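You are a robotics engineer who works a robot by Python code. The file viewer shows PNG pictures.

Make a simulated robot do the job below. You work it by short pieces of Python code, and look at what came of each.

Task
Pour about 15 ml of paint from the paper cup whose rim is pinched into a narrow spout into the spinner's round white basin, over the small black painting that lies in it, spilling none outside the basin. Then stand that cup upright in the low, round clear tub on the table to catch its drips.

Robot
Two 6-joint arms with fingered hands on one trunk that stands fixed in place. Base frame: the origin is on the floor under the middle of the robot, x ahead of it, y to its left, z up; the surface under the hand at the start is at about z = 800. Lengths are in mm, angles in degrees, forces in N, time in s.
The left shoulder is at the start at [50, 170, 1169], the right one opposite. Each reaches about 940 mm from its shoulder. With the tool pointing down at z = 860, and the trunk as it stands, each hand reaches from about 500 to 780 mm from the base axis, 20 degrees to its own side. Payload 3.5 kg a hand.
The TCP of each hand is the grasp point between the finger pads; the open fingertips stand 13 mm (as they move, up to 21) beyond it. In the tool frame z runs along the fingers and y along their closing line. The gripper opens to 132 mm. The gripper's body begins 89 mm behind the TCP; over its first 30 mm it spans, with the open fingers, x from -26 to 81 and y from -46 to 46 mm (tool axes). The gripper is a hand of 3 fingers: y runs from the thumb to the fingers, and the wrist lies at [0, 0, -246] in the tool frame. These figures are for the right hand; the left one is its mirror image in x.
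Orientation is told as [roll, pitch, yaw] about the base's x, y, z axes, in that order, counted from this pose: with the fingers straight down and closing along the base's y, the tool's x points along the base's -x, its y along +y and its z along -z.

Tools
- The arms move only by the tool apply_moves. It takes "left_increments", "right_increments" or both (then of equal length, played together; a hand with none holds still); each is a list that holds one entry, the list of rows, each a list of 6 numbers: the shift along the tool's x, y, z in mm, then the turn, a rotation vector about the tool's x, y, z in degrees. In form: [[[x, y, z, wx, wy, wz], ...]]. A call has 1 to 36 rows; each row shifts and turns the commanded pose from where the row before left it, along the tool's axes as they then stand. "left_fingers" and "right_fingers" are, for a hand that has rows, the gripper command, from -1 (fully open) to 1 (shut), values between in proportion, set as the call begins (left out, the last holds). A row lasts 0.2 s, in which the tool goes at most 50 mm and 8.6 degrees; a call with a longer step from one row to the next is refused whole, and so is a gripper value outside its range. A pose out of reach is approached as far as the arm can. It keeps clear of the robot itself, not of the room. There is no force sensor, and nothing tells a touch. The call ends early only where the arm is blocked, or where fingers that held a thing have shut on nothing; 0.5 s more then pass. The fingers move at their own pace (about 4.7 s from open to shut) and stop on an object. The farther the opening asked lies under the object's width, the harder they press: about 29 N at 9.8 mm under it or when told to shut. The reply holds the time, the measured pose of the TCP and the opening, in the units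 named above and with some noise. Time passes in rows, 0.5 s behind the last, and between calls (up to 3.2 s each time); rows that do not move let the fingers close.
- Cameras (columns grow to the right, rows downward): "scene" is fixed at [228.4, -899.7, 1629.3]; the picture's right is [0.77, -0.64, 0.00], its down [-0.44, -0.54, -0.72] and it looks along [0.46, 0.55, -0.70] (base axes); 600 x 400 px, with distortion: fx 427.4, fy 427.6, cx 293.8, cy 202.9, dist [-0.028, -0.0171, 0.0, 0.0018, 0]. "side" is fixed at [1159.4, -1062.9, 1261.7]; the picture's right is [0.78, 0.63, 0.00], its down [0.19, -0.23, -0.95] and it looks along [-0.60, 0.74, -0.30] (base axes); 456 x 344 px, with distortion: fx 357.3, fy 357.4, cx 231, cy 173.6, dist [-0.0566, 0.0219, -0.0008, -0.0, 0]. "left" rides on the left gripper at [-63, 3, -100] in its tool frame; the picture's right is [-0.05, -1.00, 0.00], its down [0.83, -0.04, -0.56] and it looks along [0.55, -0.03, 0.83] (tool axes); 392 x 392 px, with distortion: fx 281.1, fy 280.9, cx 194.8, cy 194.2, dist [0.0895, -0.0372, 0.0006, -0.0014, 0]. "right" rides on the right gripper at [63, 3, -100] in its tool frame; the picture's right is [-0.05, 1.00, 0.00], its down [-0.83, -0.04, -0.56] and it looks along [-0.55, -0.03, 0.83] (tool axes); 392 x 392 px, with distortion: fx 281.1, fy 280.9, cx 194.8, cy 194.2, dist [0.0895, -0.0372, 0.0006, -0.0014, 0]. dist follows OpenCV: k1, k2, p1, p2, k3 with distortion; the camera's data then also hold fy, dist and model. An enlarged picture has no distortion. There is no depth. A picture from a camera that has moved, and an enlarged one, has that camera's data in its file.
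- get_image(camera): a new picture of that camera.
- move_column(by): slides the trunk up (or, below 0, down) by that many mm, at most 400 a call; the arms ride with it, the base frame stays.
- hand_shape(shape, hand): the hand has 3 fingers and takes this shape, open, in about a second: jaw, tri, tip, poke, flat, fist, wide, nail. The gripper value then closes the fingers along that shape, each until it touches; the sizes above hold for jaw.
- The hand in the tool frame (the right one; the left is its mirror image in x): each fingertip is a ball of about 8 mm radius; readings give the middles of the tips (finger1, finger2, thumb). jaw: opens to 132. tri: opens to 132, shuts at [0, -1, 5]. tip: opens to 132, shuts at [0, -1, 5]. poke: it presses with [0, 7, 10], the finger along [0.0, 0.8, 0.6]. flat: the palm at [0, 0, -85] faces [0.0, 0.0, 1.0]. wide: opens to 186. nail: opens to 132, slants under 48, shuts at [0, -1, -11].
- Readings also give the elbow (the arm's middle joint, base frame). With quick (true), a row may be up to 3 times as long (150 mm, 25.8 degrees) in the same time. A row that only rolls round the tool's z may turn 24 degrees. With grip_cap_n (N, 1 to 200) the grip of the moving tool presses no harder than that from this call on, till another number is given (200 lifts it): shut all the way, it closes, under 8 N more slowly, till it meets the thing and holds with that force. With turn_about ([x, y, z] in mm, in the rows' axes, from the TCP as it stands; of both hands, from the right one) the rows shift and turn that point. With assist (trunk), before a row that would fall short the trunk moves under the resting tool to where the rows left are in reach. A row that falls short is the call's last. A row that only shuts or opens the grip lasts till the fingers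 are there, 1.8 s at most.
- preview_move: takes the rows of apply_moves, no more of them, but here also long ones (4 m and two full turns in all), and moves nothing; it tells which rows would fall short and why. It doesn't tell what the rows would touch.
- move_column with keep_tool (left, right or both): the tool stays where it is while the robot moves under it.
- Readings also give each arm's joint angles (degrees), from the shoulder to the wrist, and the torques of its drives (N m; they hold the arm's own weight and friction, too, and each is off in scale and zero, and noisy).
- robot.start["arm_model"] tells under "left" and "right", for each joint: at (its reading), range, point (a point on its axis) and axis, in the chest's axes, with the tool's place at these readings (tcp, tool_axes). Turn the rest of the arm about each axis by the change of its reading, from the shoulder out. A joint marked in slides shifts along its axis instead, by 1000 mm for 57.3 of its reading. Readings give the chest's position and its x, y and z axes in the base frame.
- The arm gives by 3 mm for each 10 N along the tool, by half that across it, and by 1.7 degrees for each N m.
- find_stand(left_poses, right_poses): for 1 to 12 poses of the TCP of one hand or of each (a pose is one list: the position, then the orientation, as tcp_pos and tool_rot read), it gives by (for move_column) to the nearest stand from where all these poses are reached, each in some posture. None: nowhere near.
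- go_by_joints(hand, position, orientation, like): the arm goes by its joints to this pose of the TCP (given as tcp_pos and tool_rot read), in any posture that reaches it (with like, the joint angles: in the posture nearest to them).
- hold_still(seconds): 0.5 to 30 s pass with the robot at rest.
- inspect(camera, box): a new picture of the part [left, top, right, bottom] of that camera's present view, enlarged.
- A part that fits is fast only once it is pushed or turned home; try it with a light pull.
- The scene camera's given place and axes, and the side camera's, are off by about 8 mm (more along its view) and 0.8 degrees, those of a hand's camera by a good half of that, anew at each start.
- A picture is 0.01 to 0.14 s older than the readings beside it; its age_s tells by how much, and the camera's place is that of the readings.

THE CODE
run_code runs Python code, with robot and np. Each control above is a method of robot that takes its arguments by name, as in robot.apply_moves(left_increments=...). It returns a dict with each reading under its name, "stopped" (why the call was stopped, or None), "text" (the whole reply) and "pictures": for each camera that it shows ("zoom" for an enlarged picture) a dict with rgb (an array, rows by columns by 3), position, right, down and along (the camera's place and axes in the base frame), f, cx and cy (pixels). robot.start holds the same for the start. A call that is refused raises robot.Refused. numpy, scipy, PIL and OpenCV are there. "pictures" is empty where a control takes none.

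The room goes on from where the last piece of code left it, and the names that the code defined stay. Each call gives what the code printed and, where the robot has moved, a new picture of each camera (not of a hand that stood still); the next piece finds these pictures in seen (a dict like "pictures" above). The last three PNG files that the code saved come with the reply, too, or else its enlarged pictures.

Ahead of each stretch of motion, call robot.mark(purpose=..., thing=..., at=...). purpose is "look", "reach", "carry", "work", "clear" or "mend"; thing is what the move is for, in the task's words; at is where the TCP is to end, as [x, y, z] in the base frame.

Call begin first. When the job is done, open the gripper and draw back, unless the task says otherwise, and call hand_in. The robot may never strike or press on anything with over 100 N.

Request:
begin()

```text
The code runs in /workdir/runs/start0.
t: 0.0
left_tcp_pos: [560.6, -12.2, 1166.2]
left_tool_rot: [0.0, 0.0, 0.0]
left_finger_gap: 132.0
left_shape: jaw
left_fingertips: [[-12.2, 74.0, 5.1], [11.8, 74.6, 5.2], [0.2, -75.7, 4.2]]
left_joint angles: [-19.6, 114.2, 0.0, 10.0, 0.0, -114.2, 109.6]
left_joint torques: [-0.39, 11.6, -0.96, 10.08, -0.15, 0.07, 0.12]
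left_elbow: [472.2, 19.1, 1371.9]
right_tcp_pos: [380.2, -517.4, 1142.0]
right_tool_rot: [0.0, 0.0, 0.0]
right_finger_gap: 131.7
right_shape: jaw
right_fingertips: [[11.3, 73.6, 5.2], [-11.4, 74.0, 5.3], [0.6, -75.1, 2.7]]
right_joint angles: [46.3, 114.8, 0.0, 6.1, 0.0, -114.7, -136.3]
right_joint torques: [-0.87, 12.77, 0.35, 11.76, 0.11, 0.01, -0.02]
right_elbow: [319.3, -451.4, 1348.4]
trunk travel left (down, up): [-654.0, 56.0]
chest position: [0.4, -0.8, 1168.3]
chest axes: [[1.0, 0.0, 0.0], [0.0, 1.0, 0.0006], [0.0, -0.0006, 1.0]]
at 0 s; pictures: scene, right, left, side
```

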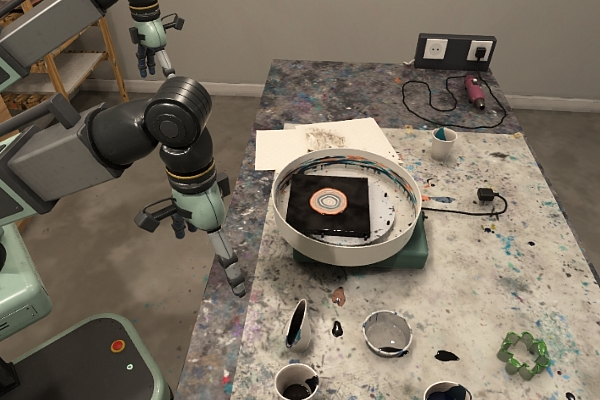

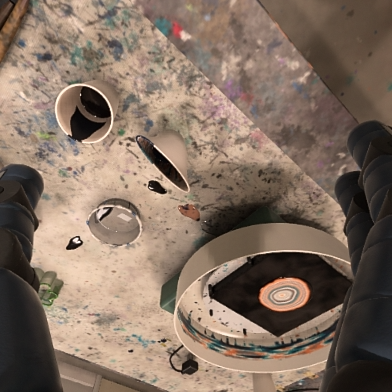

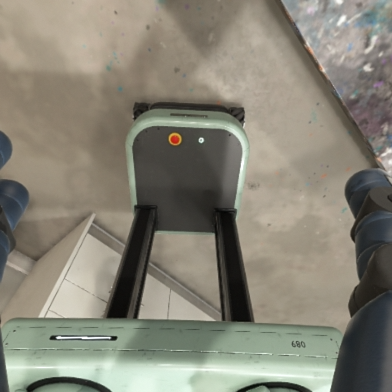

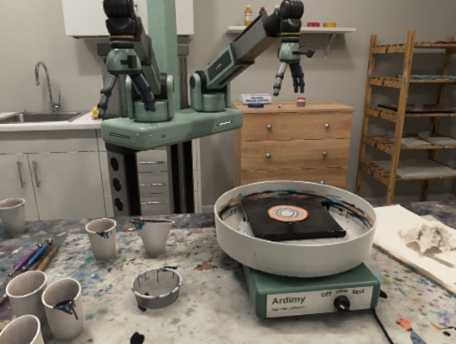

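```python
import json
print(robot.start.keys())
print(robot.start['text'])
print(robot.start['arm_model'])
for k,p in robot.start['pictures'].items():
    print(k,{a:b for a,b in p.items() if a!='rgb'})
z1=robot.inspect(camera='scene',box=[260,280,360,400])
z2=robot.inspect(camera='right',box=[120,115,210,205])
z3=robot.inspect(camera='side',box=[120,205,190,275])
print(z1['text'])
print({a:b for a,b in z1['pictures']['zoom'].items() if a!='rgb'}, z1['pictures']['zoom']['rgb'].shape)
```

```text
dict_keys(['stopped', 'text', 't', 'left_tcp_pos', 'left_tool_rot', 'left_finger_gap', 'left_shape', 'left_fingertips', 'left_joint angles', 'left_joint torques', 'left_elbow', 'right_tcp_pos', 'right_tool_rot', 'right_finger_gap', 'right_shape', 'right_fingertips', 'right_joint angles', 'right_joint torques', 'right_elbow', 'trunk travel left (down, up)', 'chest position', 'chest axes', 'pictures', 'arm_model'])
t: 0.0
left_tcp_pos: [560.6, -12.2, 1166.2]
left_tool_rot: [0.0, 0.0, 0.0]
left_finger_gap: 132.0
left_shape: jaw
left_fingertips: [[-12.2, 74.0, 5.1], [11.8, 74.6, 5.2], [0.2, -75.7, 4.2]]
left_joint angles: [-19.6, 114.2, 0.0, 10.0, 0.0, -114.2, 109.6]
left_joint torques: [-0.39, 11.6, -0.96, 10.08, -0.15, 0.07, 0.12]
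left_elbow: [472.2, 19.1, 1371.9]
right_tcp_pos: [380.2, -517.4, 1142.0]
right_tool_rot: [0.0, 0.0, 0.0]
right_finger_gap: 131.7
right_shape: jaw
right_fingertips: [[11.3, 73.6, 5.2], [-11.4, 74.0, 5.3], [0.6, -75.1, 2.7]]
right_joint angles: [46.3, 114.8, 0.0, 6.1, 0.0, -114.7, -136.3]
right_joint torques: [-0.87, 12.77, 0.35, 11.76, 0.11, 0.01, -0.02]
right_elbow: [319.3, -451.4, 1348.4]
trunk travel left (down, up): [-654.0, 56.0]
chest position: [0.4, -0.8, 1168.3]
chest axes: [[1.0, 0.0, 0.0], [0.0, 1.0, 0.0006], [0.0, -0.0006, 1.0]]
{'left': {'at': [-19.62, 114.2, 0.01, 9.96, 0.0, -114.2, 109.62], 'range': [[-107.0, 107.0], [38.0, 138.0], [0.0, 0.0], [0.0, 16.0], [-164.0, 164.0], [-115.0, 115.0], [-172.0, 172.0]], 'point': [[50.0, 170.6, -129.4], [50.0, 170.7, 0.6], [307.8, 78.9, 123.6], [474.3, 19.6, 203.2], [474.3, 19.6, 203.2], [560.3, -11.0, 244.2], [560.3, -11.1, 179.2]], 'axis': [[0.0, 0.0006, 1.0], [-0.3358, -0.9419, 0.0006], [0.0, 0.0, 0.0], [0.8591, -0.306, 0.4102], [-0.8591, 0.306, -0.4102], [-0.3358, -0.9419, 0.0005], [0.0, 0.0006, 1.0]], 'slides': [False, False, False, True, False, False, False], 'tcp': [560.3, -11.2, -2.2], 'tool_axes': [[-1.0, 0.0, 0.0], [0.0, 1.0, -0.0006], [0.0, -0.0006, -1.0]]}, 'right': {'at': [46.32, 114.75, 0.0, 6.11, 0.0, -114.75, -136.32], 'range': [[-107.0, 107.0], [38.0, 138.0], [0.0, 0.0], [0.0, 16.0], [-164.0, 164.0], [-115.0, 115.0], [-172.0, 172.0]], 'point': [[50.0, -169.4, -129.2], [50.0, -169.3, 0.8], [238.2, -366.3, 126.5], [317.6, -449.4, 179.6], [317.6, -449.4, 179.6], [380.3, -515.0, 221.5], [380.3, -515.1, 156.5]], 'axis': [[0.0, -0.0006, -1.0], [-0.7233, -0.6906, 0.0004], [0.0, 0.0, 0.0], [0.6272, -0.6566, 0.4191], [0.6272, -0.6566, 0.4191], [-0.7233, -0.6906, 0.0005], [0.0, -0.0007, -1.0]], 'slides': [False, False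, False, True, False, False, False], 'tcp': [380.3, -515.2, -24.9], 'tool_axes': [[-1.0, 0.0001, 0.0], [0.0001, 1.0, -0.0007], [0.0, -0.0007, -1.0]]}}
scene {'position': array([ 228.4, -899.7, 1629.3]), 'right': array([ 0.7698, -0.6383,  0.    ]), 'down': array([-0.4439, -0.5353, -0.7187]), 'along': array([ 0.4587,  0.5532, -0.6953]), 'f': 427.4, 'cx': 293.8, 'cy': 202.9, 'fy': 427.6, 'dist': array([-0.028 , -0.0171,  0.    ,  0.0018,  0.    ]), 'model': 'radial', 'age_s': 0.093}
right {'position': array([ 316.3, -513. , 1242.3]), 'right': array([ 0.0531,  0.9985, -0.0013]), 'down': array([ 0.8308, -0.0434,  0.555 ]), 'along': array([ 0.5542, -0.0306, -0.8319]), 'f': 281.1, 'cx': 194.8, 'cy': 194.2, 'fy': 280.9, 'dist': array([ 0.0895, -0.0372,  0.0006, -0.0014,  0.    ]), 'model': 'radial', 'age_s': 0.05}
left {'position': array([ 622.7,   -9.6, 1266.9]), 'right': array([ 0.0515, -0.9987, -0.001 ]), 'down': array([-0.8305, -0.0433,  0.5554]), 'along': array([-0.5547, -0.0278, -0.8316]), 'f': 281.1, 'cx': 194.8, 'cy': 194.2, 'fy': 280.9, 'dist': array([ 0.0895, -0.0372,  0.0006, -0.0014,  0.    ]), 'model': 'radial', 'age_s': 0.031}
side {'position': array([ 1159.4, -1062.9,  1261.7]), 'right': array([0.7785, 0.6276, 0.    ]), 'down': array([ 0.1889, -0.2343, -0.9536]), 'along': array([-0.5985,  0.7424, -0.3009]), 'f': 357.3, 'cx': 231.0, 'cy': 173.6, 'fy': 357.4, 'dist': array([-0.0566,  0.0219, -0.0008, -0.    ,  0.    ]), 'model': 'radial', 'age_s': 0.061}
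3.26 times; it has an f, cx and cy of its own
{'position': array([ 228.4, -899.7, 1629.3]), 'right': array([ 0.7698, -0.6383,  0.    ]), 'down': array([-0.4439, -0.5353, -0.7187]), 'along': array([ 0.4587,  0.5532, -0.6953]), 'f': 1393.6, 'cx': 247.2, 'cy': -251.5, 'age_s': 0.093} (396, 600, 3)
at 0 s; pictures: 002_zoom.png, 003_zoom.png, 004_zoom.png
```

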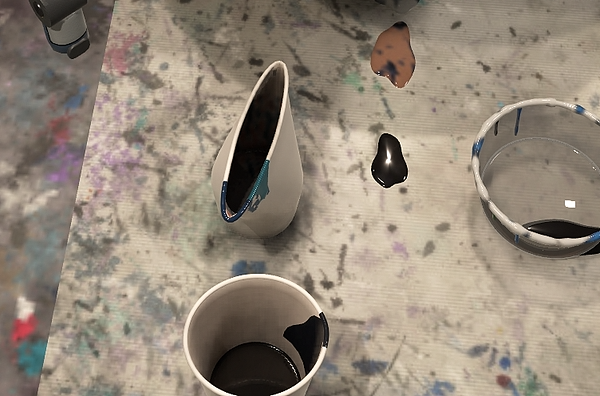

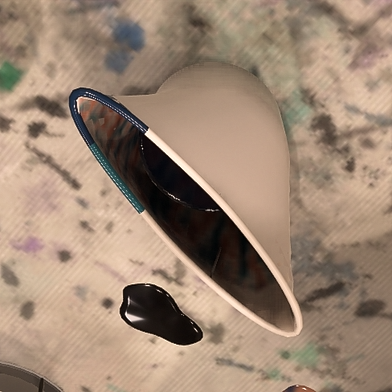

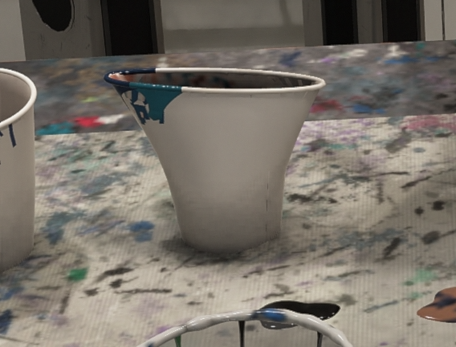

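```python
import cv2
from PIL import Image, ImageDraw
from scipy.spatial.transform import Rotation as Rot
from scipy.optimize import least_squares
np.set_printoptions(precision=1,suppress=True,linewidth=150)
def ray(p,u,v):
    fx=p['f']; fy=p.get('fy',fx)
    if p.get('dist') is not None:
        K=np.array([[fx,0,p['cx']],[0,fy,p['cy']],[0,0,1.]])
        x,y=cv2.undistortPoints(np.array([[[u,v]]],float),K,np.array(p['dist'],float))[0,0]
    else:
        x=(u-p['cx'])/fx;y=(v-p['cy'])/fy
    d=x*np.array(p['right'])+y*np.array(p['down'])+np.array(p['along'])
    return np.array(p['position'],float),d/np.linalg.norm(d)
def proj(p,X):
    X=np.atleast_2d(X)-np.array(p['position'])
    c=np.stack([X@np.array(p['right']),X@np.array(p['down']),X@np.array(p['along'])],1)
    x=c[:,0]/c[:,2];y=c[:,1]/c[:,2]
    if p.get('dist') is not None:
        k1,k2,p1,p2,k3=p['dist'];r2=x*x+y*y
        s=1+k1*r2+k2*r2**2+k3*r2**3
        x,y=x*s+2*p1*x*y+p2*(r2+2*x*x), y*s+p1*(r2+2*y*y)+2*p2*x*y
    return np.stack([x*p['f']+p['cx'],y*p.get('fy',p['f'])+p['cy']],1)
def tri(*obs):
    A=np.zeros((3,3));b=np.zeros(3);rs=[]
    for p,u,v in obs:
        o,d=ray(p,u,v);M=np.eye(3)-np.outer(d,d);A+=M;b+=M@o;rs.append((o,M))
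    X=np.linalg.solve(A,b)
    return X,np.array([np.linalg.norm(M@(X-o)) for o,M in rs])
def onz(p,u,v,z):
    o,d=ray(p,u,v);return o+d*(z-o[2])/d[2]
def zoom(cam,box):
    return robot.inspect(camera=cam,box=box)['pictures']['zoom']
Z1,Z2,Z3=[z['pictures']['zoom'] for z in (z1,z2,z3)]
print('spout',tri((Z1,228,220),(Z2,75,94),(Z3,108,77)))
print('back',tri((Z1,280,64),(Z2,297,333),(Z3,322,84)))
T1=zoom('scene',[345,295,430,370]);T2=zoom('right',[75,185,155,265]);T3=zoom('side',[120,255,195,320])
```

```text
spout (array([ 461.6, -596.9,  886.1]), array([3. , 4.1, 2.8]))
back (array([ 552.7, -535.7,  885.5]), array([3.2, 3.4, 3.2]))
at 0 s; pictures: 005_zoom.png, 006_zoom.png, 007_zoom.png
```

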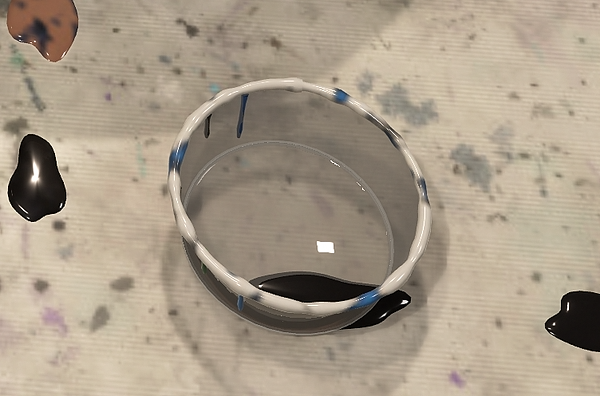

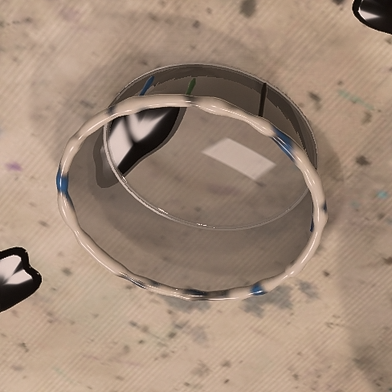

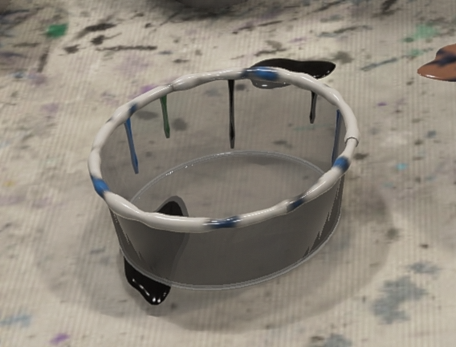

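```python
B1=zoom('scene',[255,135,445,280]);B2=zoom('right',[160,190,362,392]);B3=zoom('side',[205,170,390,325])
```

```text
at 0 s; pictures: 008_zoom.png, 009_zoom.png, 010_zoom.png
```

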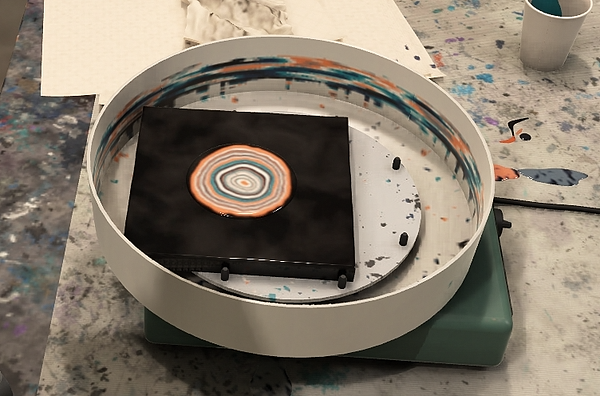

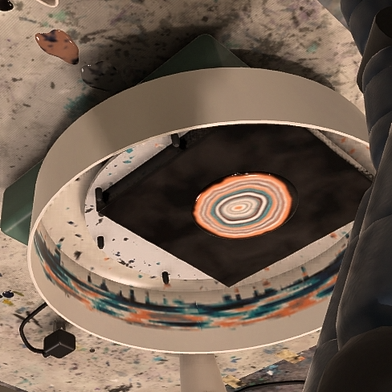

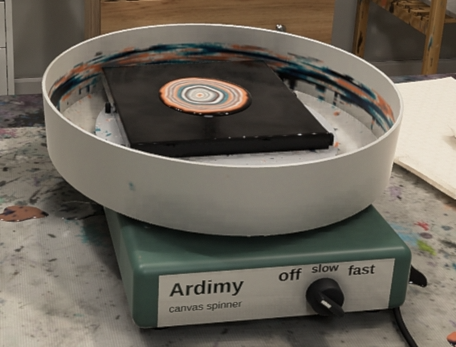

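```python
pts={
'spout':[('scene',Z1,228,220),('right',Z2,75,94),('side',Z3,108,77)],
'back':[('scene',Z1,280,64),('right',Z2,297,333),('side',Z3,322,84)],
'tb1':[('scene',T1,178,157),('right',T2,285,145),('side',T3,262,74)],
'tb2':[('scene',T1,370,298),('right',T2,62,184),('side',T3,100,185)],
'tb3':[('scene',T1,341,96),('right',T2,257,290),('side',T3,341,163)],
'pc':[('scene',B1,243,182),('right',B2,240,208),('side',B3,203,94)],
'c1':[('scene',B1,354,264),('right',B2,103,211),('side',B3,131,143)],
'c2':[('scene',B1,347,117),('right',B2,230,287),('side',B3,333,133)],
'c3':[('scene',B1,143,106),('side',B3,264,61)],
}
def corr(p,x):
    q=dict(p);R=Rot.from_rotvec(np.radians(x[3:6])).as_matrix()
    q['position']=np.array(p['position'])+x[:3]
    for k in('right','down','along'):q[k]=R@np.array(p[k])
    return q
cams=['scene','right','side']
def BA(pts):
    names=list(pts)
    X0=np.array([tri(*[o[1:] for o in pts[n]])[0] for n in names])
    def f(v):
        c={k:v[6*i:6*i+6] for i,k in enumerate(cams)};X=v[18:].reshape(-1,3);r=[]
        for n,x in zip(names,X):
            for cam,p,u,w in pts[n]:
                r+=list((proj(corr(p,c[cam]),x)[0]-[u,w])/1.5)
        for k in cams:
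            s=0.55 if k=='right' else 1
            r+=list(c[k][:3]/(5*s))+list(c[k][3:]/(0.5*s))
        return np.array(r)
    s=least_squares(f,np.r_[np.zeros(18),X0.ravel()])
    return {k:s.x[6*i:6*i+6] for i,k in enumerate(cams)},dict(zip(names,s.x[18:].reshape(-1,3))),s
C,X,s=BA(pts)
print(C);print(X);print(s.fun)
def fitcircle(obs,x0):
    def f(v):
        r=[]
        th=np.linspace(0,2*np.pi,1440)
        P=np.stack([v[0]+v[3]*np.cos(th),v[1]+v[3]*np.sin(th),v[2]+0*th],1)
        for cam,p,uv in obs:
            q=corr(p,C[cam])
            for u,w in uv:
                a=onz(q,u,w,v[2]);r.append(np.hypot(a[0]-v[0],a[1]-v[1])-v[3])
        return np.array(r)
    s=least_squares(f,x0);return s.x,s.fun
print('tub rim',fitcircle([('scene',T1,[(178,157),(370,298),(341,96),(280,84),(424,205),(300,306),(195,250)]),('right',T2,[(285,145),(62,184),(257,290),(170,100),(320,215),(200,295)]),('side',T3,[(262,74),(100,185),(341,163),(222,223),(150,95)])],[600,-680,840,50]))
print('tub bot',fitcircle([('scene',T1,[(280,141),(393,240),(300,333),(200,275),(200,175),(360,178)]),('right',T2,[(200,64),(102,125),(205,227),(316,160),(130,190),(280,90)]),('side',T3,[(220,153),(200,289),(330,240),(125,262)])],[600,-680,800,50]))
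print('basin',fitcircle([('scene',B1,[(88,160),(280,36),(494,180),(300,305),(150,262),(430,265),(140,72)]),('right',B2,[(230,122),(29,250),(200,353),(100,158),(320,335)]),('side',B3,[(43,85),(403,110),(220,24),(240,170)])],[700,-350,930,170]))
```

```text
{'scene': array([-5.4, -4.2,  3.3,  0.2, -0.1,  0.1]), 'right': array([ 2.1,  0.2,  0.1, -0. , -0.2, -0.1]), 'side': array([-1.6,  3.7, -3.6, -0.5,  0.5,  0.1])}
{'spout': array([ 460.6, -597.6,  886.9]), 'back': array([ 551.8, -536.2,  886.2]), 'tb1': array([ 628.5, -640.5,  838. ]), 'tb2': array([ 640.6, -727.7,  839.7]), 'tb3': array([ 699.4, -663.7,  839.1]), 'pc': array([ 770.6, -376.4,  912.1]), 'c1': array([ 772.7, -507.4,  909.8]), 'c2': array([ 912.8, -370. ,  907.3]), 'c3': array([ 772.4, -232.3,  906.1])}
[ 0.3  0.3  0.5  0.2 -0.7 -0.1 -0.2 -0.7 -0.7 -0.5  0.7 -0.1  0.1  0.9  0.6  0.5 -0.1 -0.3 -0.3 -0.2 -1.1 -0.3  0.9  0.1  0.4  0.   1.1  0.2 -0.9
  0.1  0.3 -0.7  0.4 -0.1 -0.8  0.6 -1.2  0.6 -1.5  0.5  1.4 -0.3  0.1 -0.8 -0.1 -0.3 -0.4  0.4 -0.  -0.1 -0.1  0.1 -1.1 -0.8  0.7  0.5 -0.1  0.1
  0.8  0.1  0.  -0.1 -0.7 -0.2 -0.3  0.7 -0.7 -1.1  1.   0.1]
tub rim (array([ 654.1, -681. ,  838. ,   48.5]), array([-0.4, -0.3,  0.6, -0. , -0.2, -0.9,  1.5, -0.6, -0. ,  0.5,  0.1,  0. , -0.3, -0.9, -0.2, -0.2,  0.5,  0.9]))
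tub bot (array([ 654.2, -681.4,  805.2,   42.2]), array([ 0. , -0.2, -0.8, -1.1, -0.8, -0.2, -0.4,  0.7, -0.5, -0.2, -0.5,  0.9,  1.1, -0.2,  1.1,  1.2]))
basin (array([ 801.2, -398.6,  944.8,  176.9]), array([-0.7, -6.4, -0.1, -1.5,  1.6, -9.1, -3.4,  0.9,  0.3, -0.7,  2.8,  8.4,  1.1, -1.4,  1.7,  6.5]))
at 0 s; pictures: none, as the robot has not moved
```

```python
U1=zoom('scene',[262,293,334,359]);U2=zoom('right',[131,127,196,192]);U3=zoom('side',[120,210,190,265])
def save(p,name,gamma=1.0,scale=2,crop=None):
    a=p['rgb'].astype(float)/255
    a=(a**gamma*255).astype(np.uint8);im=Image.fromarray(a)
    if crop: im=im.crop(crop)
    im=im.resize((int(im.width*scale),int(im.height*scale)),Image.BICUBIC);im.save(name);return im
save(U1,'u1.png',0.55,2);save(U2,'u2.png',0.55,2.5);save(U3,'u3.png',0.7,2.5)
```

```text
at 0 s; pictures: u1.png, u2.png, u3.png
```

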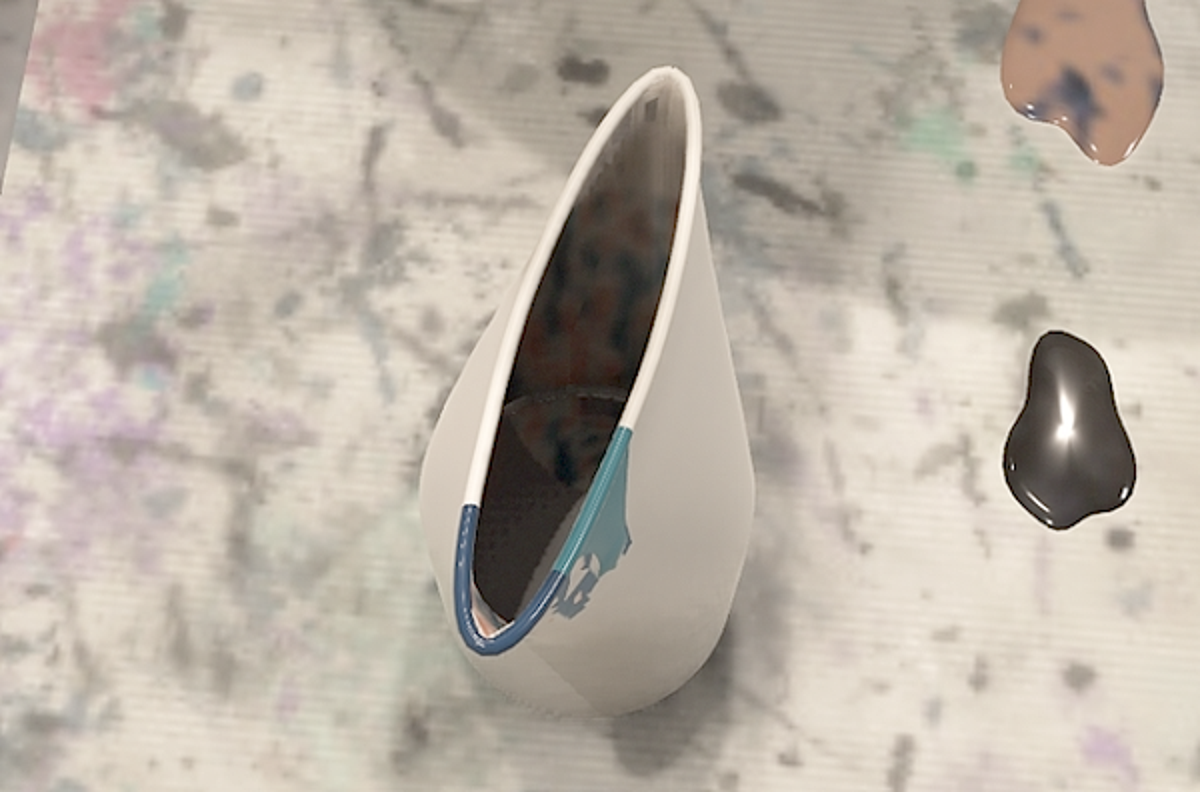

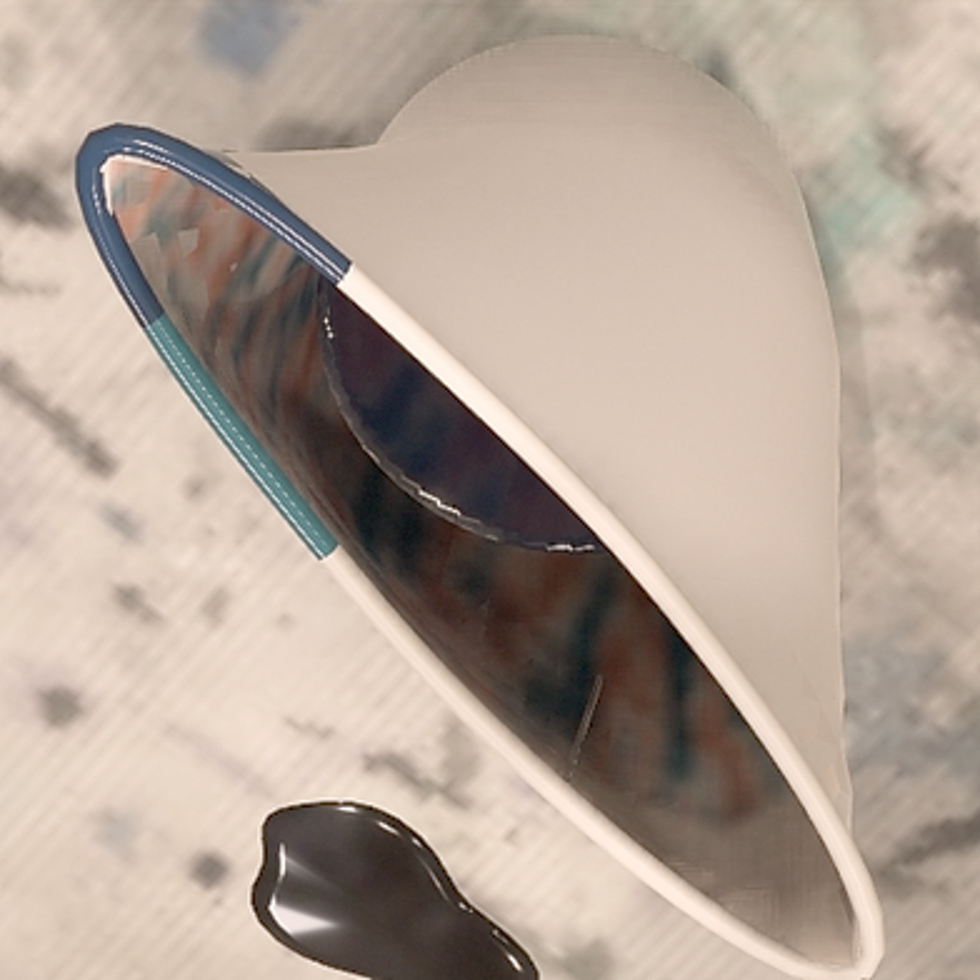

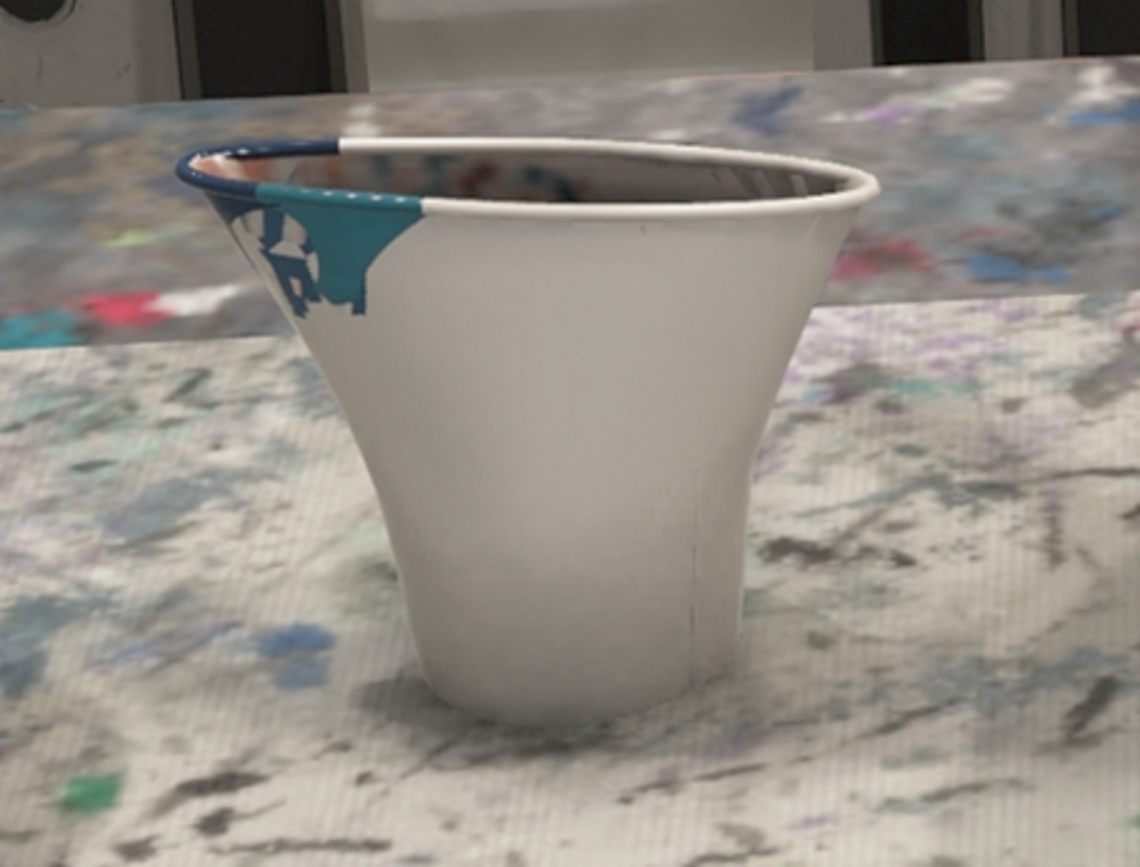

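```python
def sc(l,s): return [((u+0.5)/s-0.5,(v+0.5)/s-0.5) for u,v in l]
for n,a,b,c in [('r1',(471,505),(345,273),(340,146)),('r2',(627,428),(328,553),(421,206)),('r3',(560,570),(155,322),(258,190))]:
    pts[n]=[('scene',U1,*sc([a],2)[0]),('right',U2,*sc([b],2.5)[0]),('side',U3,*sc([c],2.5)[0])]
pts['blue']=[('scene',Z1,247,268),('right',U2,*sc([(245,35)],2.5)[0]),('side',U3,*sc([(295,655)],2.5)[0])]
pts.pop('blue')
C,X,s=BA(pts);print(C);print(X)
print('blue spot',tri((corr(U2,C['right']),*sc([(245,35)],2.5)[0]),(corr(U3,C['side']),*sc([(295,655)],2.5)[0])))
print('black blob tip',tri((corr(Z2,C['right']),198,338),(corr(Z1,C['scene']),387,134),(corr(Z3,C['side']),339,309)))
rim=[('scene',U1,sc([(672,73),(693,150),(675,280),(627,428),(560,570),(487,647),(463,580),(471,505),(505,365),(560,215),(620,110)],2)),
('right',U2,sc([(95,145),(345,273),(155,322),(328,553),(560,480),(740,690),(865,900),(868,965),(700,905),(520,760),(200,165),(90,200)],2.5))]
zr=np.mean([X[k][2] for k in('spout','back','r1','r2','r3')]);print(zr)
ctr=(X['spout']+X['back'])/2;e1=(X['spout']-X['back']);e1[2]=0;e1/=np.linalg.norm(e1);e2=np.cross([0,0,1],e1)
print(ctr,np.degrees(np.arctan2(e1[1],e1[0])))
for cam,p,uv in rim:
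    q=corr(p,C[cam]);print(cam,np.array([[(onz(q,u,v,zr)-ctr)@e1,(onz(q,u,v,zr)-ctr)@e2] for u,v in uv]).T)
sil=[('scene',U1,sc([(420,480),(440,410),(480,335),(520,280),(703,180),(720,290),(740,390),(755,490),(745,570),(725,630),(690,680),(610,716),(540,708),(480,675),(440,600),(425,540)],2)),
('right',U2,sc([(380,145),(420,93),(480,53),(570,33),(660,52),(730,97),(790,170),(820,250),(838,350),(840,500),(842,650),(850,800),(240,152),(310,151)],2.5)),
('side',U3,sc([(210,200),(260,275),(310,350),(350,425),(378,500),(398,580),(415,650),(430,690),(480,716),(560,727),(640,714),(710,683),(738,650),(745,560),(752,480),(775,400),(810,310),(855,215)],2.5))]
from scipy.interpolate import CubicSpline
ts=np.linspace(0,1,7);tt=np.linspace(0,1,90);th=np.linspace(0,2*np.pi,361)
def shape(v):
    return CubicSpline(ts,v[4:11])(tt),CubicSpline(ts,np.r_[v[4],v[11:17]])(tt)
def res(v):
    cx,cy,z0,ang=v[:4];a,b=shape(v);E1=np.array([np.cos(np.radians(ang)),np.sin(np.radians(ang)),0]);E2=np.cross([0,0,1],E1)
    zs=z0+(zr-z0)*tt;r=[]
    def sd(x,y,a,b):
        k=np.sqrt((x/a)**2+(y/b)**2);g=np.sqrt((x/a**2)**2+(y/b**2)**2)/k
        return (k-1)/g
    for cam,p,uv in sil:
        q=corr(p,C[cam])
        for u,w in uv:
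            o,d=ray(q,u,w);P=o+np.outer((zs-o[2])/d[2],d)-[cx,cy,0]
            r.append(sd(P@E1,P@E2,a,b).min())
    for cam,p,uv in rim:
        q=corr(p,C[cam])
        for u,w in uv:
            P=onz(q,u,w,zr)-[cx,cy,0];r.append(sd(P@E1,P@E2,a[-1]+v[17],b[-1]+v[17]))
    r+=list(0.15*np.diff(v[4:11],3))+list(0.15*np.diff(np.r_[v[4],v[11:17]],3))+[v[17]*0.5]
    return np.array(r)
v0=np.r_[ctr[0],ctr[1],803,-146,[26,28,30,34,40,47,55],[28,29,28,24,19,12],0]
s=least_squares(res,v0);V=s.x;print(V);print(s.fun)
a_,b_=shape(V);zs=V[2]+(zr-V[2])*tt
E1=np.array([np.cos(np.radians(V[3])),np.sin(np.radians(V[3])),0]);E2=np.cross([0,0,1],E1)
for cam,p,uv in [('scene',U1,sc([(505,408),(540,394),(580,391),(625,399)],2)),('right',U2,sc([(323,300),(330,370),(360,440),(430,497),(500,537),(590,549)],2.5))]:
    q=corr(p,C[cam])
    for u,w in uv:
        o,d=ray(q,u,w);P=o+np.outer((zs-o[2])/d[2],d)-[V[0],V[1],0]
        k=np.hypot(P@E1/(a_-0.6),P@E2/(b_-0.6));i=np.where(k<1)[0].min();print(cam,zs[i]-V[2],P[i]@E1,P[i]@E2)
```

```text
{'scene': array([-6.9, -4.1,  3.1,  0.2, -0.2,  0.1]), 'right': array([ 2.7,  0.2,  0.2, -0. , -0.1, -0. ]), 'side': array([-1.9,  3.4, -3.8, -0.5,  0.5, -0. ])}
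{'spout': array([ 460.9, -597.4,  886.5]), 'back': array([ 552.1, -535.8,  885.8]), 'tb1': array([ 628.8, -640.2,  837.6]), 'tb2': array([ 640.9, -727.4,  839.5]), 'tb3': array([ 699.7, -663.3,  838.8]), 'pc': array([ 770.8, -375.6,  911.5]), 'c1': array([ 772.9, -506.8,  909.4]), 'c2': array([ 913.2, -369.1,  906.7]), 'c3': array([ 772.6, -230.7,  905.1]), 'r1': array([ 474.1, -577.3,  886.6]), 'r2': array([ 502.2, -582.9,  886.6]), 'r3': array([ 477.8, -595.3,  886.9])}
blue spot (array([ 480.4, -599. ,  807.8]), array([0.4, 0.4]))
black blob tip (array([ 607.1, -583. ,  803.3]), array([0.4, 0.1, 0.4]))
886.4826526446756
[ 506.5 -566.6  886.2] -145.96473108756652
scene [[-54.5 -40.8 -15.9  12.5  39.4  55.2  45.4  32.7   7.2 -22.3 -44.9]
 [  0.1   7.6  11.3  11.1   7.7   0.4  -6.6  -9.2 -11.2 -10.5  -6.4]]
right [[ 55.4  32.9  39.7  12.6   5.3 -22.2 -48.2 -54.5 -38.9 -15.4  48.4  51.9]
 [  0.3  -9.2   7.8  11.  -11.3 -10.6  -5.6  -1.1   7.8  11.3  -5.8   4.3]]
[ 508.2 -565.7  803.6 -146.6   24.7   26.5   28.9   32.8   39.2   46.6   54.7   27.7   28.6   27.1   22.6   16.9   10.5    0.9]
[ 0.1 -0.1  0.2 -0.3 -0.1 -0.  -0.   0.4  0.1  0.5  0.7  0.  -0.4  0.2 -0.2 -0.5 -0.5 -0.3 -0.3 -0.2 -0.4 -0.5 -0.2 -0.1  0.3  0.3  0.2 -0.1  0.6
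  0.1  1.   0.5 -0.6 -1.1 -1.  -0.5 -0.2 -0.4 -1.2 -0.3  0.3  1.4  1.5  1.1  0.7  1.  -0.2 -1.3 -2.7 -1.2 -0.1  0.   0.3  1.6  0.3  0.2  0.2  0.4
 -0.   1.8  0.2  0.5 -0.   0.2  0.6  0.1 -1.6 -1.4 -0.2  0.6  1.4  0.1  0.1 -0.2 -0.  -0.  -0.1  0.3  0.1  0.4]
scene 19.560288532767913 -18.034260788260056 -20.34950284334309
scene 20.49173084385211 -21.958752348557926 -15.09534561076486
scene 19.560288532767913 -25.120689056979547 -8.664324058668328
scene 18.628846221683716 -26.476856836539522 -0.7495897267367609
right 15.834519288431125 16.264473640876055 21.177965229042425
right 17.69740391059952 10.11677048252097 25.24289771118371
right 19.560288532767913 2.408876857442979 27.345474083051393
right 18.628846221683716 -7.689119878883942 26.083121705225157
right 20.49173084385211 -15.403073877110755 22.28705887846765
right 20.49173084385211 -22.43342939039257 15.240541456643367
at 0 s; pictures: none, as the robot has not moved
```

```python
H1=zoom('scene',[110,70,290,310]);H2=zoom('side',[70,0,190,130]);H3=zoom('side',[0,190,205,344])
print('round cup',fitcircle([('scene',Z1,[(186,338),(260,276),(326,330),(205,386),(300,385)]),('right',robot.start['pictures']['right'],[(56,105),(78,84),(115,118),(90,142)]),('side',robot.start['pictures']['side'],[(85,226),(116,224),(100,219),(100,232)])],[480,-690,886,38]))
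```

```text
round cup (array([ 428.8, -658.2,  887.7,   36.3]), array([-0. , -2.9,  2.7,  0.4, -1. , -3. , -0.2,  1.1,  0.4,  0.8, -0.9,  1.5,  1.1]))
at 0 s; pictures: 014_zoom.png, 015_zoom.png, 016_zoom.png
```

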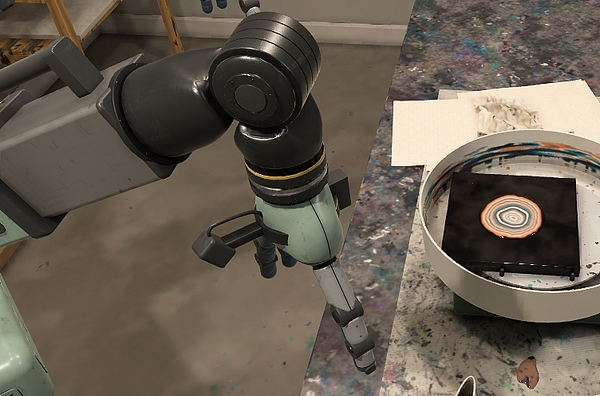

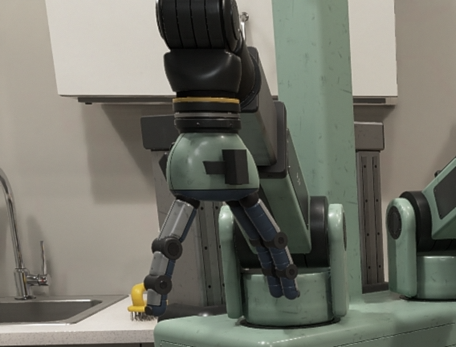

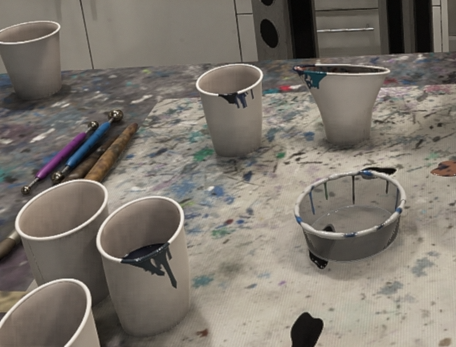

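```python
AM=robot.start['arm_model']['right'];CH=np.array(robot.start['chest position']);CA=np.array(robot.start['chest axes']).T
R0=np.diag([-1.,1,-1])
def rpy2R(r): return Rot.from_euler('xyz',r,degrees=True).as_matrix()@R0
def R2rpy(R): return Rot.from_matrix(R@R0.T).as_euler('xyz',degrees=True)
def FK(q):
    p=np.array(AM['tcp'],float);R=np.array(AM['tool_axes'],float).T
    for i in range(6,-1,-1):
        ax=np.array(AM['axis'][i],float);d=q[i]-AM['at'][i]
        if not ax.any():continue
        if AM['slides'][i]: p=p+ax*d*1000/57.3
        else:
            Q=Rot.from_rotvec(ax/np.linalg.norm(ax)*np.radians(d)).as_matrix();o=np.array(AM['point'][i]);p=o+Q@(p-o);R=Q@R
    return CH+CA@p,CA@R
idx=[0,1,3,4,5,6]
def IK(p,R,q0):
    def f(v):
        q=np.zeros(7);q[idx]=v;a,B=FK(q);return np.r_[a-p,200*Rot.from_matrix(B@R.T).as_rotvec()]
    s=least_squares(f,np.array(q0,float)[idx]);q=np.zeros(7);q[idx]=s.x;return q
q0=np.array(robot.start['right_joint angles']);print(FK(q0))
# asymmetric cup model
def shape2(v):
    return CubicSpline(ts,v[4:11])(tt),CubicSpline(ts,np.r_[v[4],v[11:17]])(tt),CubicSpline(ts,np.r_[v[4],v[18:24]])(tt)
def sd(x,y,a,b):
    k=np.sqrt((x/a)**2+(y/b)**2);g=np.sqrt((x/a**2)**2+(y/b**2)**2)/k
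    return (k-1)/g
def res2(v):
    cx,cy,z0,ang=v[:4];a,b,ab=shape2(v);E1=np.array([np.cos(np.radians(ang)),np.sin(np.radians(ang)),0]);E2=np.cross([0,0,1],E1)
    zs=z0+(zr-z0)*tt;r=[]
    for cam,p,uv in sil:
        q=corr(p,C[cam])
        for u,w in uv:
            o,d=ray(q,u,w);P=o+np.outer((zs-o[2])/d[2],d)-[cx,cy,0]
            r.append(sd(P@E1,P@E2,np.where(P@E1>0,a,ab),b).min())
    for cam,p,uv in rim:
        q=corr(p,C[cam])
        for u,w in uv:
            P=onz(q,u,w,zr)-[cx,cy,0];r.append(sd(P@E1,P@E2,(a[-1] if P@E1>0 else ab[-1])+v[17],b[-1]+v[17]))
    r+=list(0.1*np.diff(v[4:11],3))+list(0.1*np.diff(np.r_[v[4],v[11:17]],3))+list(0.1*np.diff(np.r_[v[4],v[18:24]],3))+[v[17]*0.5]
    return np.array(r)
s=least_squares(res2,np.r_[V,V[5:11]]);V2=s.x;print(V2[:4],'\nfront',V2[4:11],'\nside',V2[11:17],'\nback',V2[18:],V2[17]);print(s.fun)
af,bb,ab=shape2(V2);Hc=zr-V2[2];hz=Hc*tt
def cavity(floor=3,wall=0.6,st=0.6):
    g=np.mgrid[-58:60:st,-30:30:st,floor+st/2:Hc:st].reshape(3,-1).T
    A=np.where(g[:,0]>0,np.interp(g[:,2],hz,af),np.interp(g[:,2],hz,ab))-wall;B=np.interp(g[:,2],hz,bb)-wall
    return g[(g[:,0]/A)**2+(g[:,1]/B)**2<1],st**3/1000
for fl in (1,3,6):
    G,dv=cavity(fl);print('floor',fl,'V0',(G[:,2]<19.3).sum()*dv,'cap',len(G)*dv)
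    out=[]
    for t in range(54,84,2):
        up=np.array([-np.sin(np.radians(t)),0,np.cos(np.radians(t))]);h=G@up
        line=(af-0.6)*up[0]+hz*up[2]
        out.append([t,(h<line[-1]).sum()*dv,(h<line.max()).sum()*dv])
    print(np.array(out).T)
```

```text
(array([ 380.9, -515.9, 1143.4]), array([[-1.,  0.,  0.],
       [ 0.,  1., -0.],
       [-0., -0., -1.]]))
[ 508.9 -565.2  804.2 -146.2] 
front [25.4 26.9 28.8 32.5 39.8 48.1 57.7] 
side [27.8 28.6 26.9 22.2 16.8 11. ] 
back [26.6 28.8 33.1 38.6 45.3 51.5] 0.42890820019979403
[ 0.3 -0.1  0.2 -0.4  0.3  0.2 -0.1  0.2  0.1  0.6  0.7  0.5  0.   0.5  0.1 -0.1 -0.1 -0.  -0.   0.  -0.5 -0.9 -0.7 -0.6 -0.2 -0.3  0.1 -0.2  0.2
  0.3 -0.5  0.1 -0.3 -0.  -0.   0.1  0.1 -0.  -0.8 -0.1  0.1  0.6  0.3  0.1  0.   0.2 -0.1  0.1 -0.2 -0.5 -0.  -0.1 -0.2 -0.1  0.2  0.1  0.1  0.1
  0.1  0.1  0.2 -0.  -0.1  0.1  0.3  0.4  0.2 -0.8 -0.1  0.3  0.4  0.1  0.2 -0.3  0.  -0.1 -0.   0.2  0.   0.1 -0.1 -0.  -0.2  0.2]
floor 1 V0 38.776751999999995 cap 193.55587199999997
[[54.  56.  58.  60.  62.  64.  66.  68.  70.  72.  74.  76.  78.  80.  82. ]
 [22.2 15.9 10.7  6.6  3.6  1.5  0.3  0.   0.   0.   0.   0.   0.   0.   0. ]
 [22.5 16.9 12.5  9.4  7.6  6.3  5.3  4.6  4.2  3.9  3.9  4.2  4.7  5.4  6.5]]
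floor 3 V0 35.302175999999996 cap 189.99079199999997
[[54.  56.  58.  60.  62.  64.  66.  68.  70.  72.  74.  76.  78.  80.  82. ]
 [20.1 14.2  9.4  5.7  3.   1.1  0.2  0.   0.   0.   0.   0.   0.   0.   0. ]
 [20.5 15.2 11.1  8.3  6.7  5.5  4.7  4.1  3.8  3.7  3.8  4.2  4.6  5.4  6.5]]
floor 6 V0 29.194775999999994 cap 183.88339199999996
[[54.  56.  58.  60.  62.  64.  66.  68.  70.  72.  74.  76.  78.  80.  82. ]
 [17.1 11.9  7.6  4.5  2.2  0.7  0.1  0.   0.   0.   0.   0.   0.   0.   0. ]
 [17.5 12.7  9.1  6.7  5.4  4.5  3.9  3.5  3.3  3.3  3.6  4.   4.6  5.4  6.5]]
at 0 s; pictures: none, as the robot has not moved
```

```python
from scipy.spatial.transform import Slerp, RotationSpline
def Rz(a): return Rot.from_euler('z',a,degrees=True).as_matrix()
def Ry(a): return Rot.from_euler('y',a,degrees=True).as_matrix()
lam=27
Rg=np.array([[-np.cos(np.radians(lam)),0,-np.sin(np.radians(lam))],[0,1,0],[np.sin(np.radians(lam)),0,-np.cos(np.radians(lam))]]).T
pg=np.array([-4,0,45.])-13*Rg[:,2]
lip=np.array([57.5,0,Hc])
def tool_from_cup(pc,Rc): return pc+Rc@pg,Rc@Rg
def cup_from_lip(pl,psi,t):
    Rc=Rz(psi)@Ry(t);return np.array(pl)-Rc@lip,Rc
cup0=(np.array(V2[:3]),Rz(V2[3]))
Pg=tool_from_cup(*cup0);qg=IK(*Pg,[35,85,0,11,0,-85,10]);print('grasp',Pg[0],R2rpy(Pg[1]),qg)
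for psi in(-140,-150,-165):
  for pl in([735,-368,962],[745,-368,962]):
    for t in(44,50,55):
        P=tool_from_cup(*cup_from_lip(pl,psi,t));print(psi,pl,t,P[0],IK(*P,qg))
for psi in(-40,-55,-65):
    P=tool_from_cup(np.array([654,-681,805.5]),Rz(psi));print('tub',psi,P[0],IK(*P,qg))
def rows_for(cur,poses):
    p,R=cur;rows=[]
    for a,B in poses:
        rows.append([float(x) for x in np.r_[R.T@(a-p),np.degrees(Rot.from_matrix(R.T@B).as_rotvec())]]);p,R=a,B
    return rows
cmd=(np.array([380.5,-516.6,1142.6]),rpy2R([0,0,0]))
pre=(Pg[0]-55*Pg[1][:,2]+[0,0,20],Pg[1])
def ease(n):
    u=np.arange(1,n+1)/n;return u*u*(3-2*u)
def bez(P,u):
    P=[np.array(p,float) for p in P]
    while len(P)>1:P=[(1-u)*a+u*b for a,b in zip(P,P[1:])]
    return P[0]
sl=Slerp([0,1],Rot.from_matrix([cmd[1],pre[1]]))
path=[(bez([cmd[0],pre[0]-50*pre[1][:,2]+[0,0,70],pre[0]],u),sl(u).as_matrix()) for u in ease(28)]
rows=rows_for(cmd,path);print(np.linalg.norm(np.array(rows)[:,:3],axis=1).max(),np.linalg.norm(np.array(rows)[:,3:],axis=1).max())
q=q0
for P in path[::3]:
    q=IK(*P,q);print(P[0],q)
print(robot.preview_move(right_increments=[rows])['text'])
```

```text
grasp [ 517.1 -559.7  860.8] [   0.   -27.  -146.2] [ 30.3  82.2   0.   13.4 -24.2 -94.3  26.6]
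-140 [735, -368, 962] 44 [ 785.8 -325.4  990.3] [ 16.5  94.6   0.   16.7  14.2 -85.2  33.5]
-140 [735, -368, 962] 50 [ 783.3 -327.5  997.1] [ 18.4  94.5   0.   15.9  19.6 -82.4  31.1]
-140 [735, -368, 962] 55 [ 780.7 -329.6 1002.5] [ 20.   94.3   0.   15.2  24.4 -80.3  28.8]
-140 [745, -368, 962] 44 [ 795.8 -325.4  990.3] [ 16.3  94.5   0.   17.3  14.1 -85.1  33.7]
-140 [745, -368, 962] 50 [ 793.3 -327.5  997.1] [ 18.1  94.5   0.   16.4  19.6 -82.3  31.3]
-140 [745, -368, 962] 55 [ 790.7 -329.6 1002.5] [ 19.7  94.2   0.   15.7  24.3 -80.2  29. ]
-150 [735, -368, 962] 44 [ 792.5 -334.8  990.3] [ 16.5  94.6   0.   16.7  12.3 -82.9  43.3]
-150 [735, -368, 962] 50 [ 789.6 -336.5  997.1] [ 18.1  94.5   0.   15.6  17.2 -79.2  40.9]
-150 [735, -368, 962] 55 [ 786.7 -338.1 1002.5] [ 19.5  94.3   0.   14.7  21.6 -76.3  38.6]
-150 [745, -368, 962] 44 [ 802.5 -334.8  990.3] [ 16.2  94.5   0.   17.2  12.3 -82.8  43.5]
-150 [745, -368, 962] 50 [ 799.6 -336.5  997.1] [ 17.9  94.5   0.   16.1  17.2 -79.1  41.2]
-150 [745, -368, 962] 55 [ 796.7 -338.1 1002.5] [ 19.3  94.3   0.   15.3  21.5 -76.1  38.9]
-165 [735, -368, 962] 44 [ 799.1 -350.8  990.3] [ 16.4  94.6   0.   16.6   8.9 -80.1  58.2]
-165 [735, -368, 962] 50 [ 795.9 -351.7  997.1] [ 17.6  94.6   0.   15.3  12.6 -75.3  56.3]
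-165 [735, -368, 962] 55 [ 792.7 -352.5 1002.5] [ 18.6  94.4   0.   14.2  15.9 -71.2  54.3]
-165 [745, -368, 962] 44 [ 809.1 -350.8  990.3] [ 16.1  94.5   0.   17.2   8.8 -80.   58.4]
-165 [745, -368, 962] 50 [ 805.9 -351.7  997.1] [ 17.3  94.5   0.   15.8  12.5 -75.1  56.5]
-165 [745, -368, 962] 55 [ 802.7 -352.5 1002.5] [ 18.3  94.3   0.   14.7  15.8 -71.1  54.6]
tub -40 [ 646.4 -674.6  862.1] [ 40.3  82.6   0.   14.6   0.2 -55.6 -90.4]
tub -55 [ 648.3 -672.9  862.1] [ 37.6  82.6   0.   14.9  -9.3 -57.  -69.3]
tub -65 [ 649.8 -672.   862.1] [ 36.   82.7   0.   15.3 -14.8 -59.5 -56. ]
15.56493040609635 7.871390695051497
[ 381.8 -516.7 1141.9] [  46.3  114.6    0.     6.1   -0.1 -114.5 -135.8]
[ 399.4 -518.4 1131.7] [  44.4  113.3    0.     6.2   -1.1 -111.6 -126.9]
[ 430.8 -521.7 1111.5] [  40.9  110.6    0.     6.6   -4.  -106.5 -109.9]
[ 466.7 -525.9 1083.9] [  36.7  106.8    0.     7.2   -8.7 -101.1  -87.1]
[ 499.  -530.6 1051.6] [ 32.7 102.3   0.    8.4 -14.6 -97.4 -61. ]
[ 522.5 -535.3 1017.4] [ 29.7  97.8   0.    9.9 -19.8 -96.4 -34.7]
[ 535.5 -539.4  984.6] [ 28.3  93.9   0.   11.5 -23.  -97.4 -10.9]
[ 539.6 -542.8  956.6] [ 27.9  90.9   0.   12.7 -24.2 -99.    8.4]
[ 538.9 -545.   937.1] [  28.2   89.     0.    13.5  -24.3 -100.3   21.2]
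[ 537.9 -545.8  929.8] [  28.4   88.3    0.    13.8  -24.1 -100.7   25.9]
every row is in reach
right fingertips at the last pose, as now bent (base frame): [[586.0, -602.0, 921.0], [568.0, -614.0, 932.0], [494.0, -484.0, 927.0]]
at 0 s; pictures: scene, side
```

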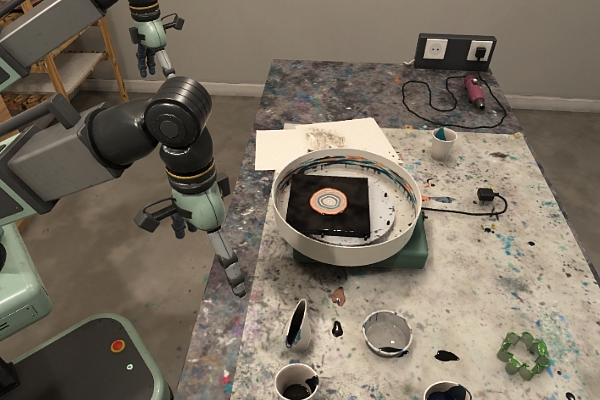

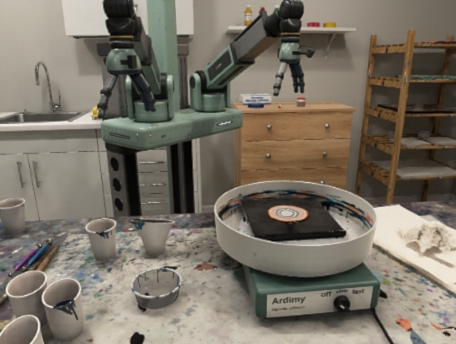

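```python
def Rx(a): return Rot.from_euler('x',a,degrees=True).as_matrix()
lam=25;mu=5
Rg=Rx(mu)@np.array([[-np.cos(np.radians(lam)),0,-np.sin(np.radians(lam))],[0,1,0],[np.sin(np.radians(lam)),0,-np.cos(np.radians(lam))]]).T
pg=np.array([-4,0,44.])-13*Rg[:,2]
print(Rg*100)
Pg=tool_from_cup(*cup0);qg=IK(*Pg,qg);print('grasp',Pg[0],R2rpy(Pg[1]),qg)
for t in(44,50,55):
    P=tool_from_cup(*cup_from_lip([742,-368,962],-146,t));print(t,P[0],IK(*P,qg))
P=tool_from_cup(np.array([654,-681,805.5]),Rz(-65));print('tub',P[0],IK(*P,qg))
pre=(Pg[0]-55*Pg[1][:,2]+[0,0,10],Pg[1])
sl=Slerp([0,1],Rot.from_matrix([cmd[1],pre[1]]))
path=[(bez([cmd[0],pre[0]-30*pre[1][:,2]+[0,0,90],pre[0]],u),sl(u).as_matrix()) for u in ease(28)]
log=[]
def go(path,**kw):
    global cmd,last
    rows=rows_for(cmd,path)
    last=robot.apply_moves(right_increments=[rows],**kw);cmd=path[-1];log.append(last)
    print('stopped',last['stopped'],'t',last['t']);print('cmd',cmd[0],R2rpy(cmd[1]))
    for k in last:
        if k.startswith('right') or k=='chest position':print(k,last[k])
    return last
pv=robot.preview_move(right_increments=[rows_for(cmd,path)])['text'];print(pv)
if pv.startswith('every row'):
    robot.mark(purpose='reach',thing='the paper cup with the pinched spout',at=[float(x) for x in Pg[0]])
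    r=go(path,right_fingers=-0.18)
```

```text
[[-90.6   0.   42.3]
 [  3.7  99.6   7.9]
 [-42.1   8.7 -90.3]]
grasp [ 516.2 -559.1  859.9] [   5.5  -24.9 -148.6] [ 30.2  82.1   0.   12.2 -24.5 -89.4  29. ]
44 [ 796.7 -329.9  989.4] [ 15.7  94.3   0.   15.9  11.5 -78.6  42.5]
50 [ 794.  -331.7  996.3] [ 17.4  94.2   0.   14.9  16.8 -75.2  40.1]
55 [ 791.3 -333.5 1001.7] [ 18.9  93.9   0.   14.1  21.5 -72.4  37.7]
tub [ 649.1 -672.8  861.2] [ 37.8  82.8   0.   15.2  -8.3 -58.6 -58.9]
every row is in reach
right fingertips at the last pose, as now bent (base frame): [[582.0, -599.0, 917.0], [563.0, -610.0, 927.0], [490.0, -481.0, 910.0]]
stopped None t 6.7
cmd [ 533.1 -542.5  919.6] [   5.5  -24.9 -148.6]
right_tcp_pos [532.9, -541.1, 920.3]
right_tool_rot [5.6, -24.8, -148.5]
right_finger_gap 77.5
right_shape jaw
right_fingertips [[11.5, 46.4, 5.3], [-12.1, 46.6, 5.4], [0.3, -48.1, 5.3]]
right_joint angles [28.0, 87.7, 0.0, 12.1, -24.3, -95.1, 28.6]
right_joint torques [-1.27, 16.93, 0.4, -0.25, -0.29, -0.15, 0.03]
right_elbow [517.7, -419.3, 1147.5]
right joints allow a turn about the tool's z of [140.0, -200.0]
chest position [0.6, -0.8, 1168.3]
at 7 s; pictures: scene, right, side
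```

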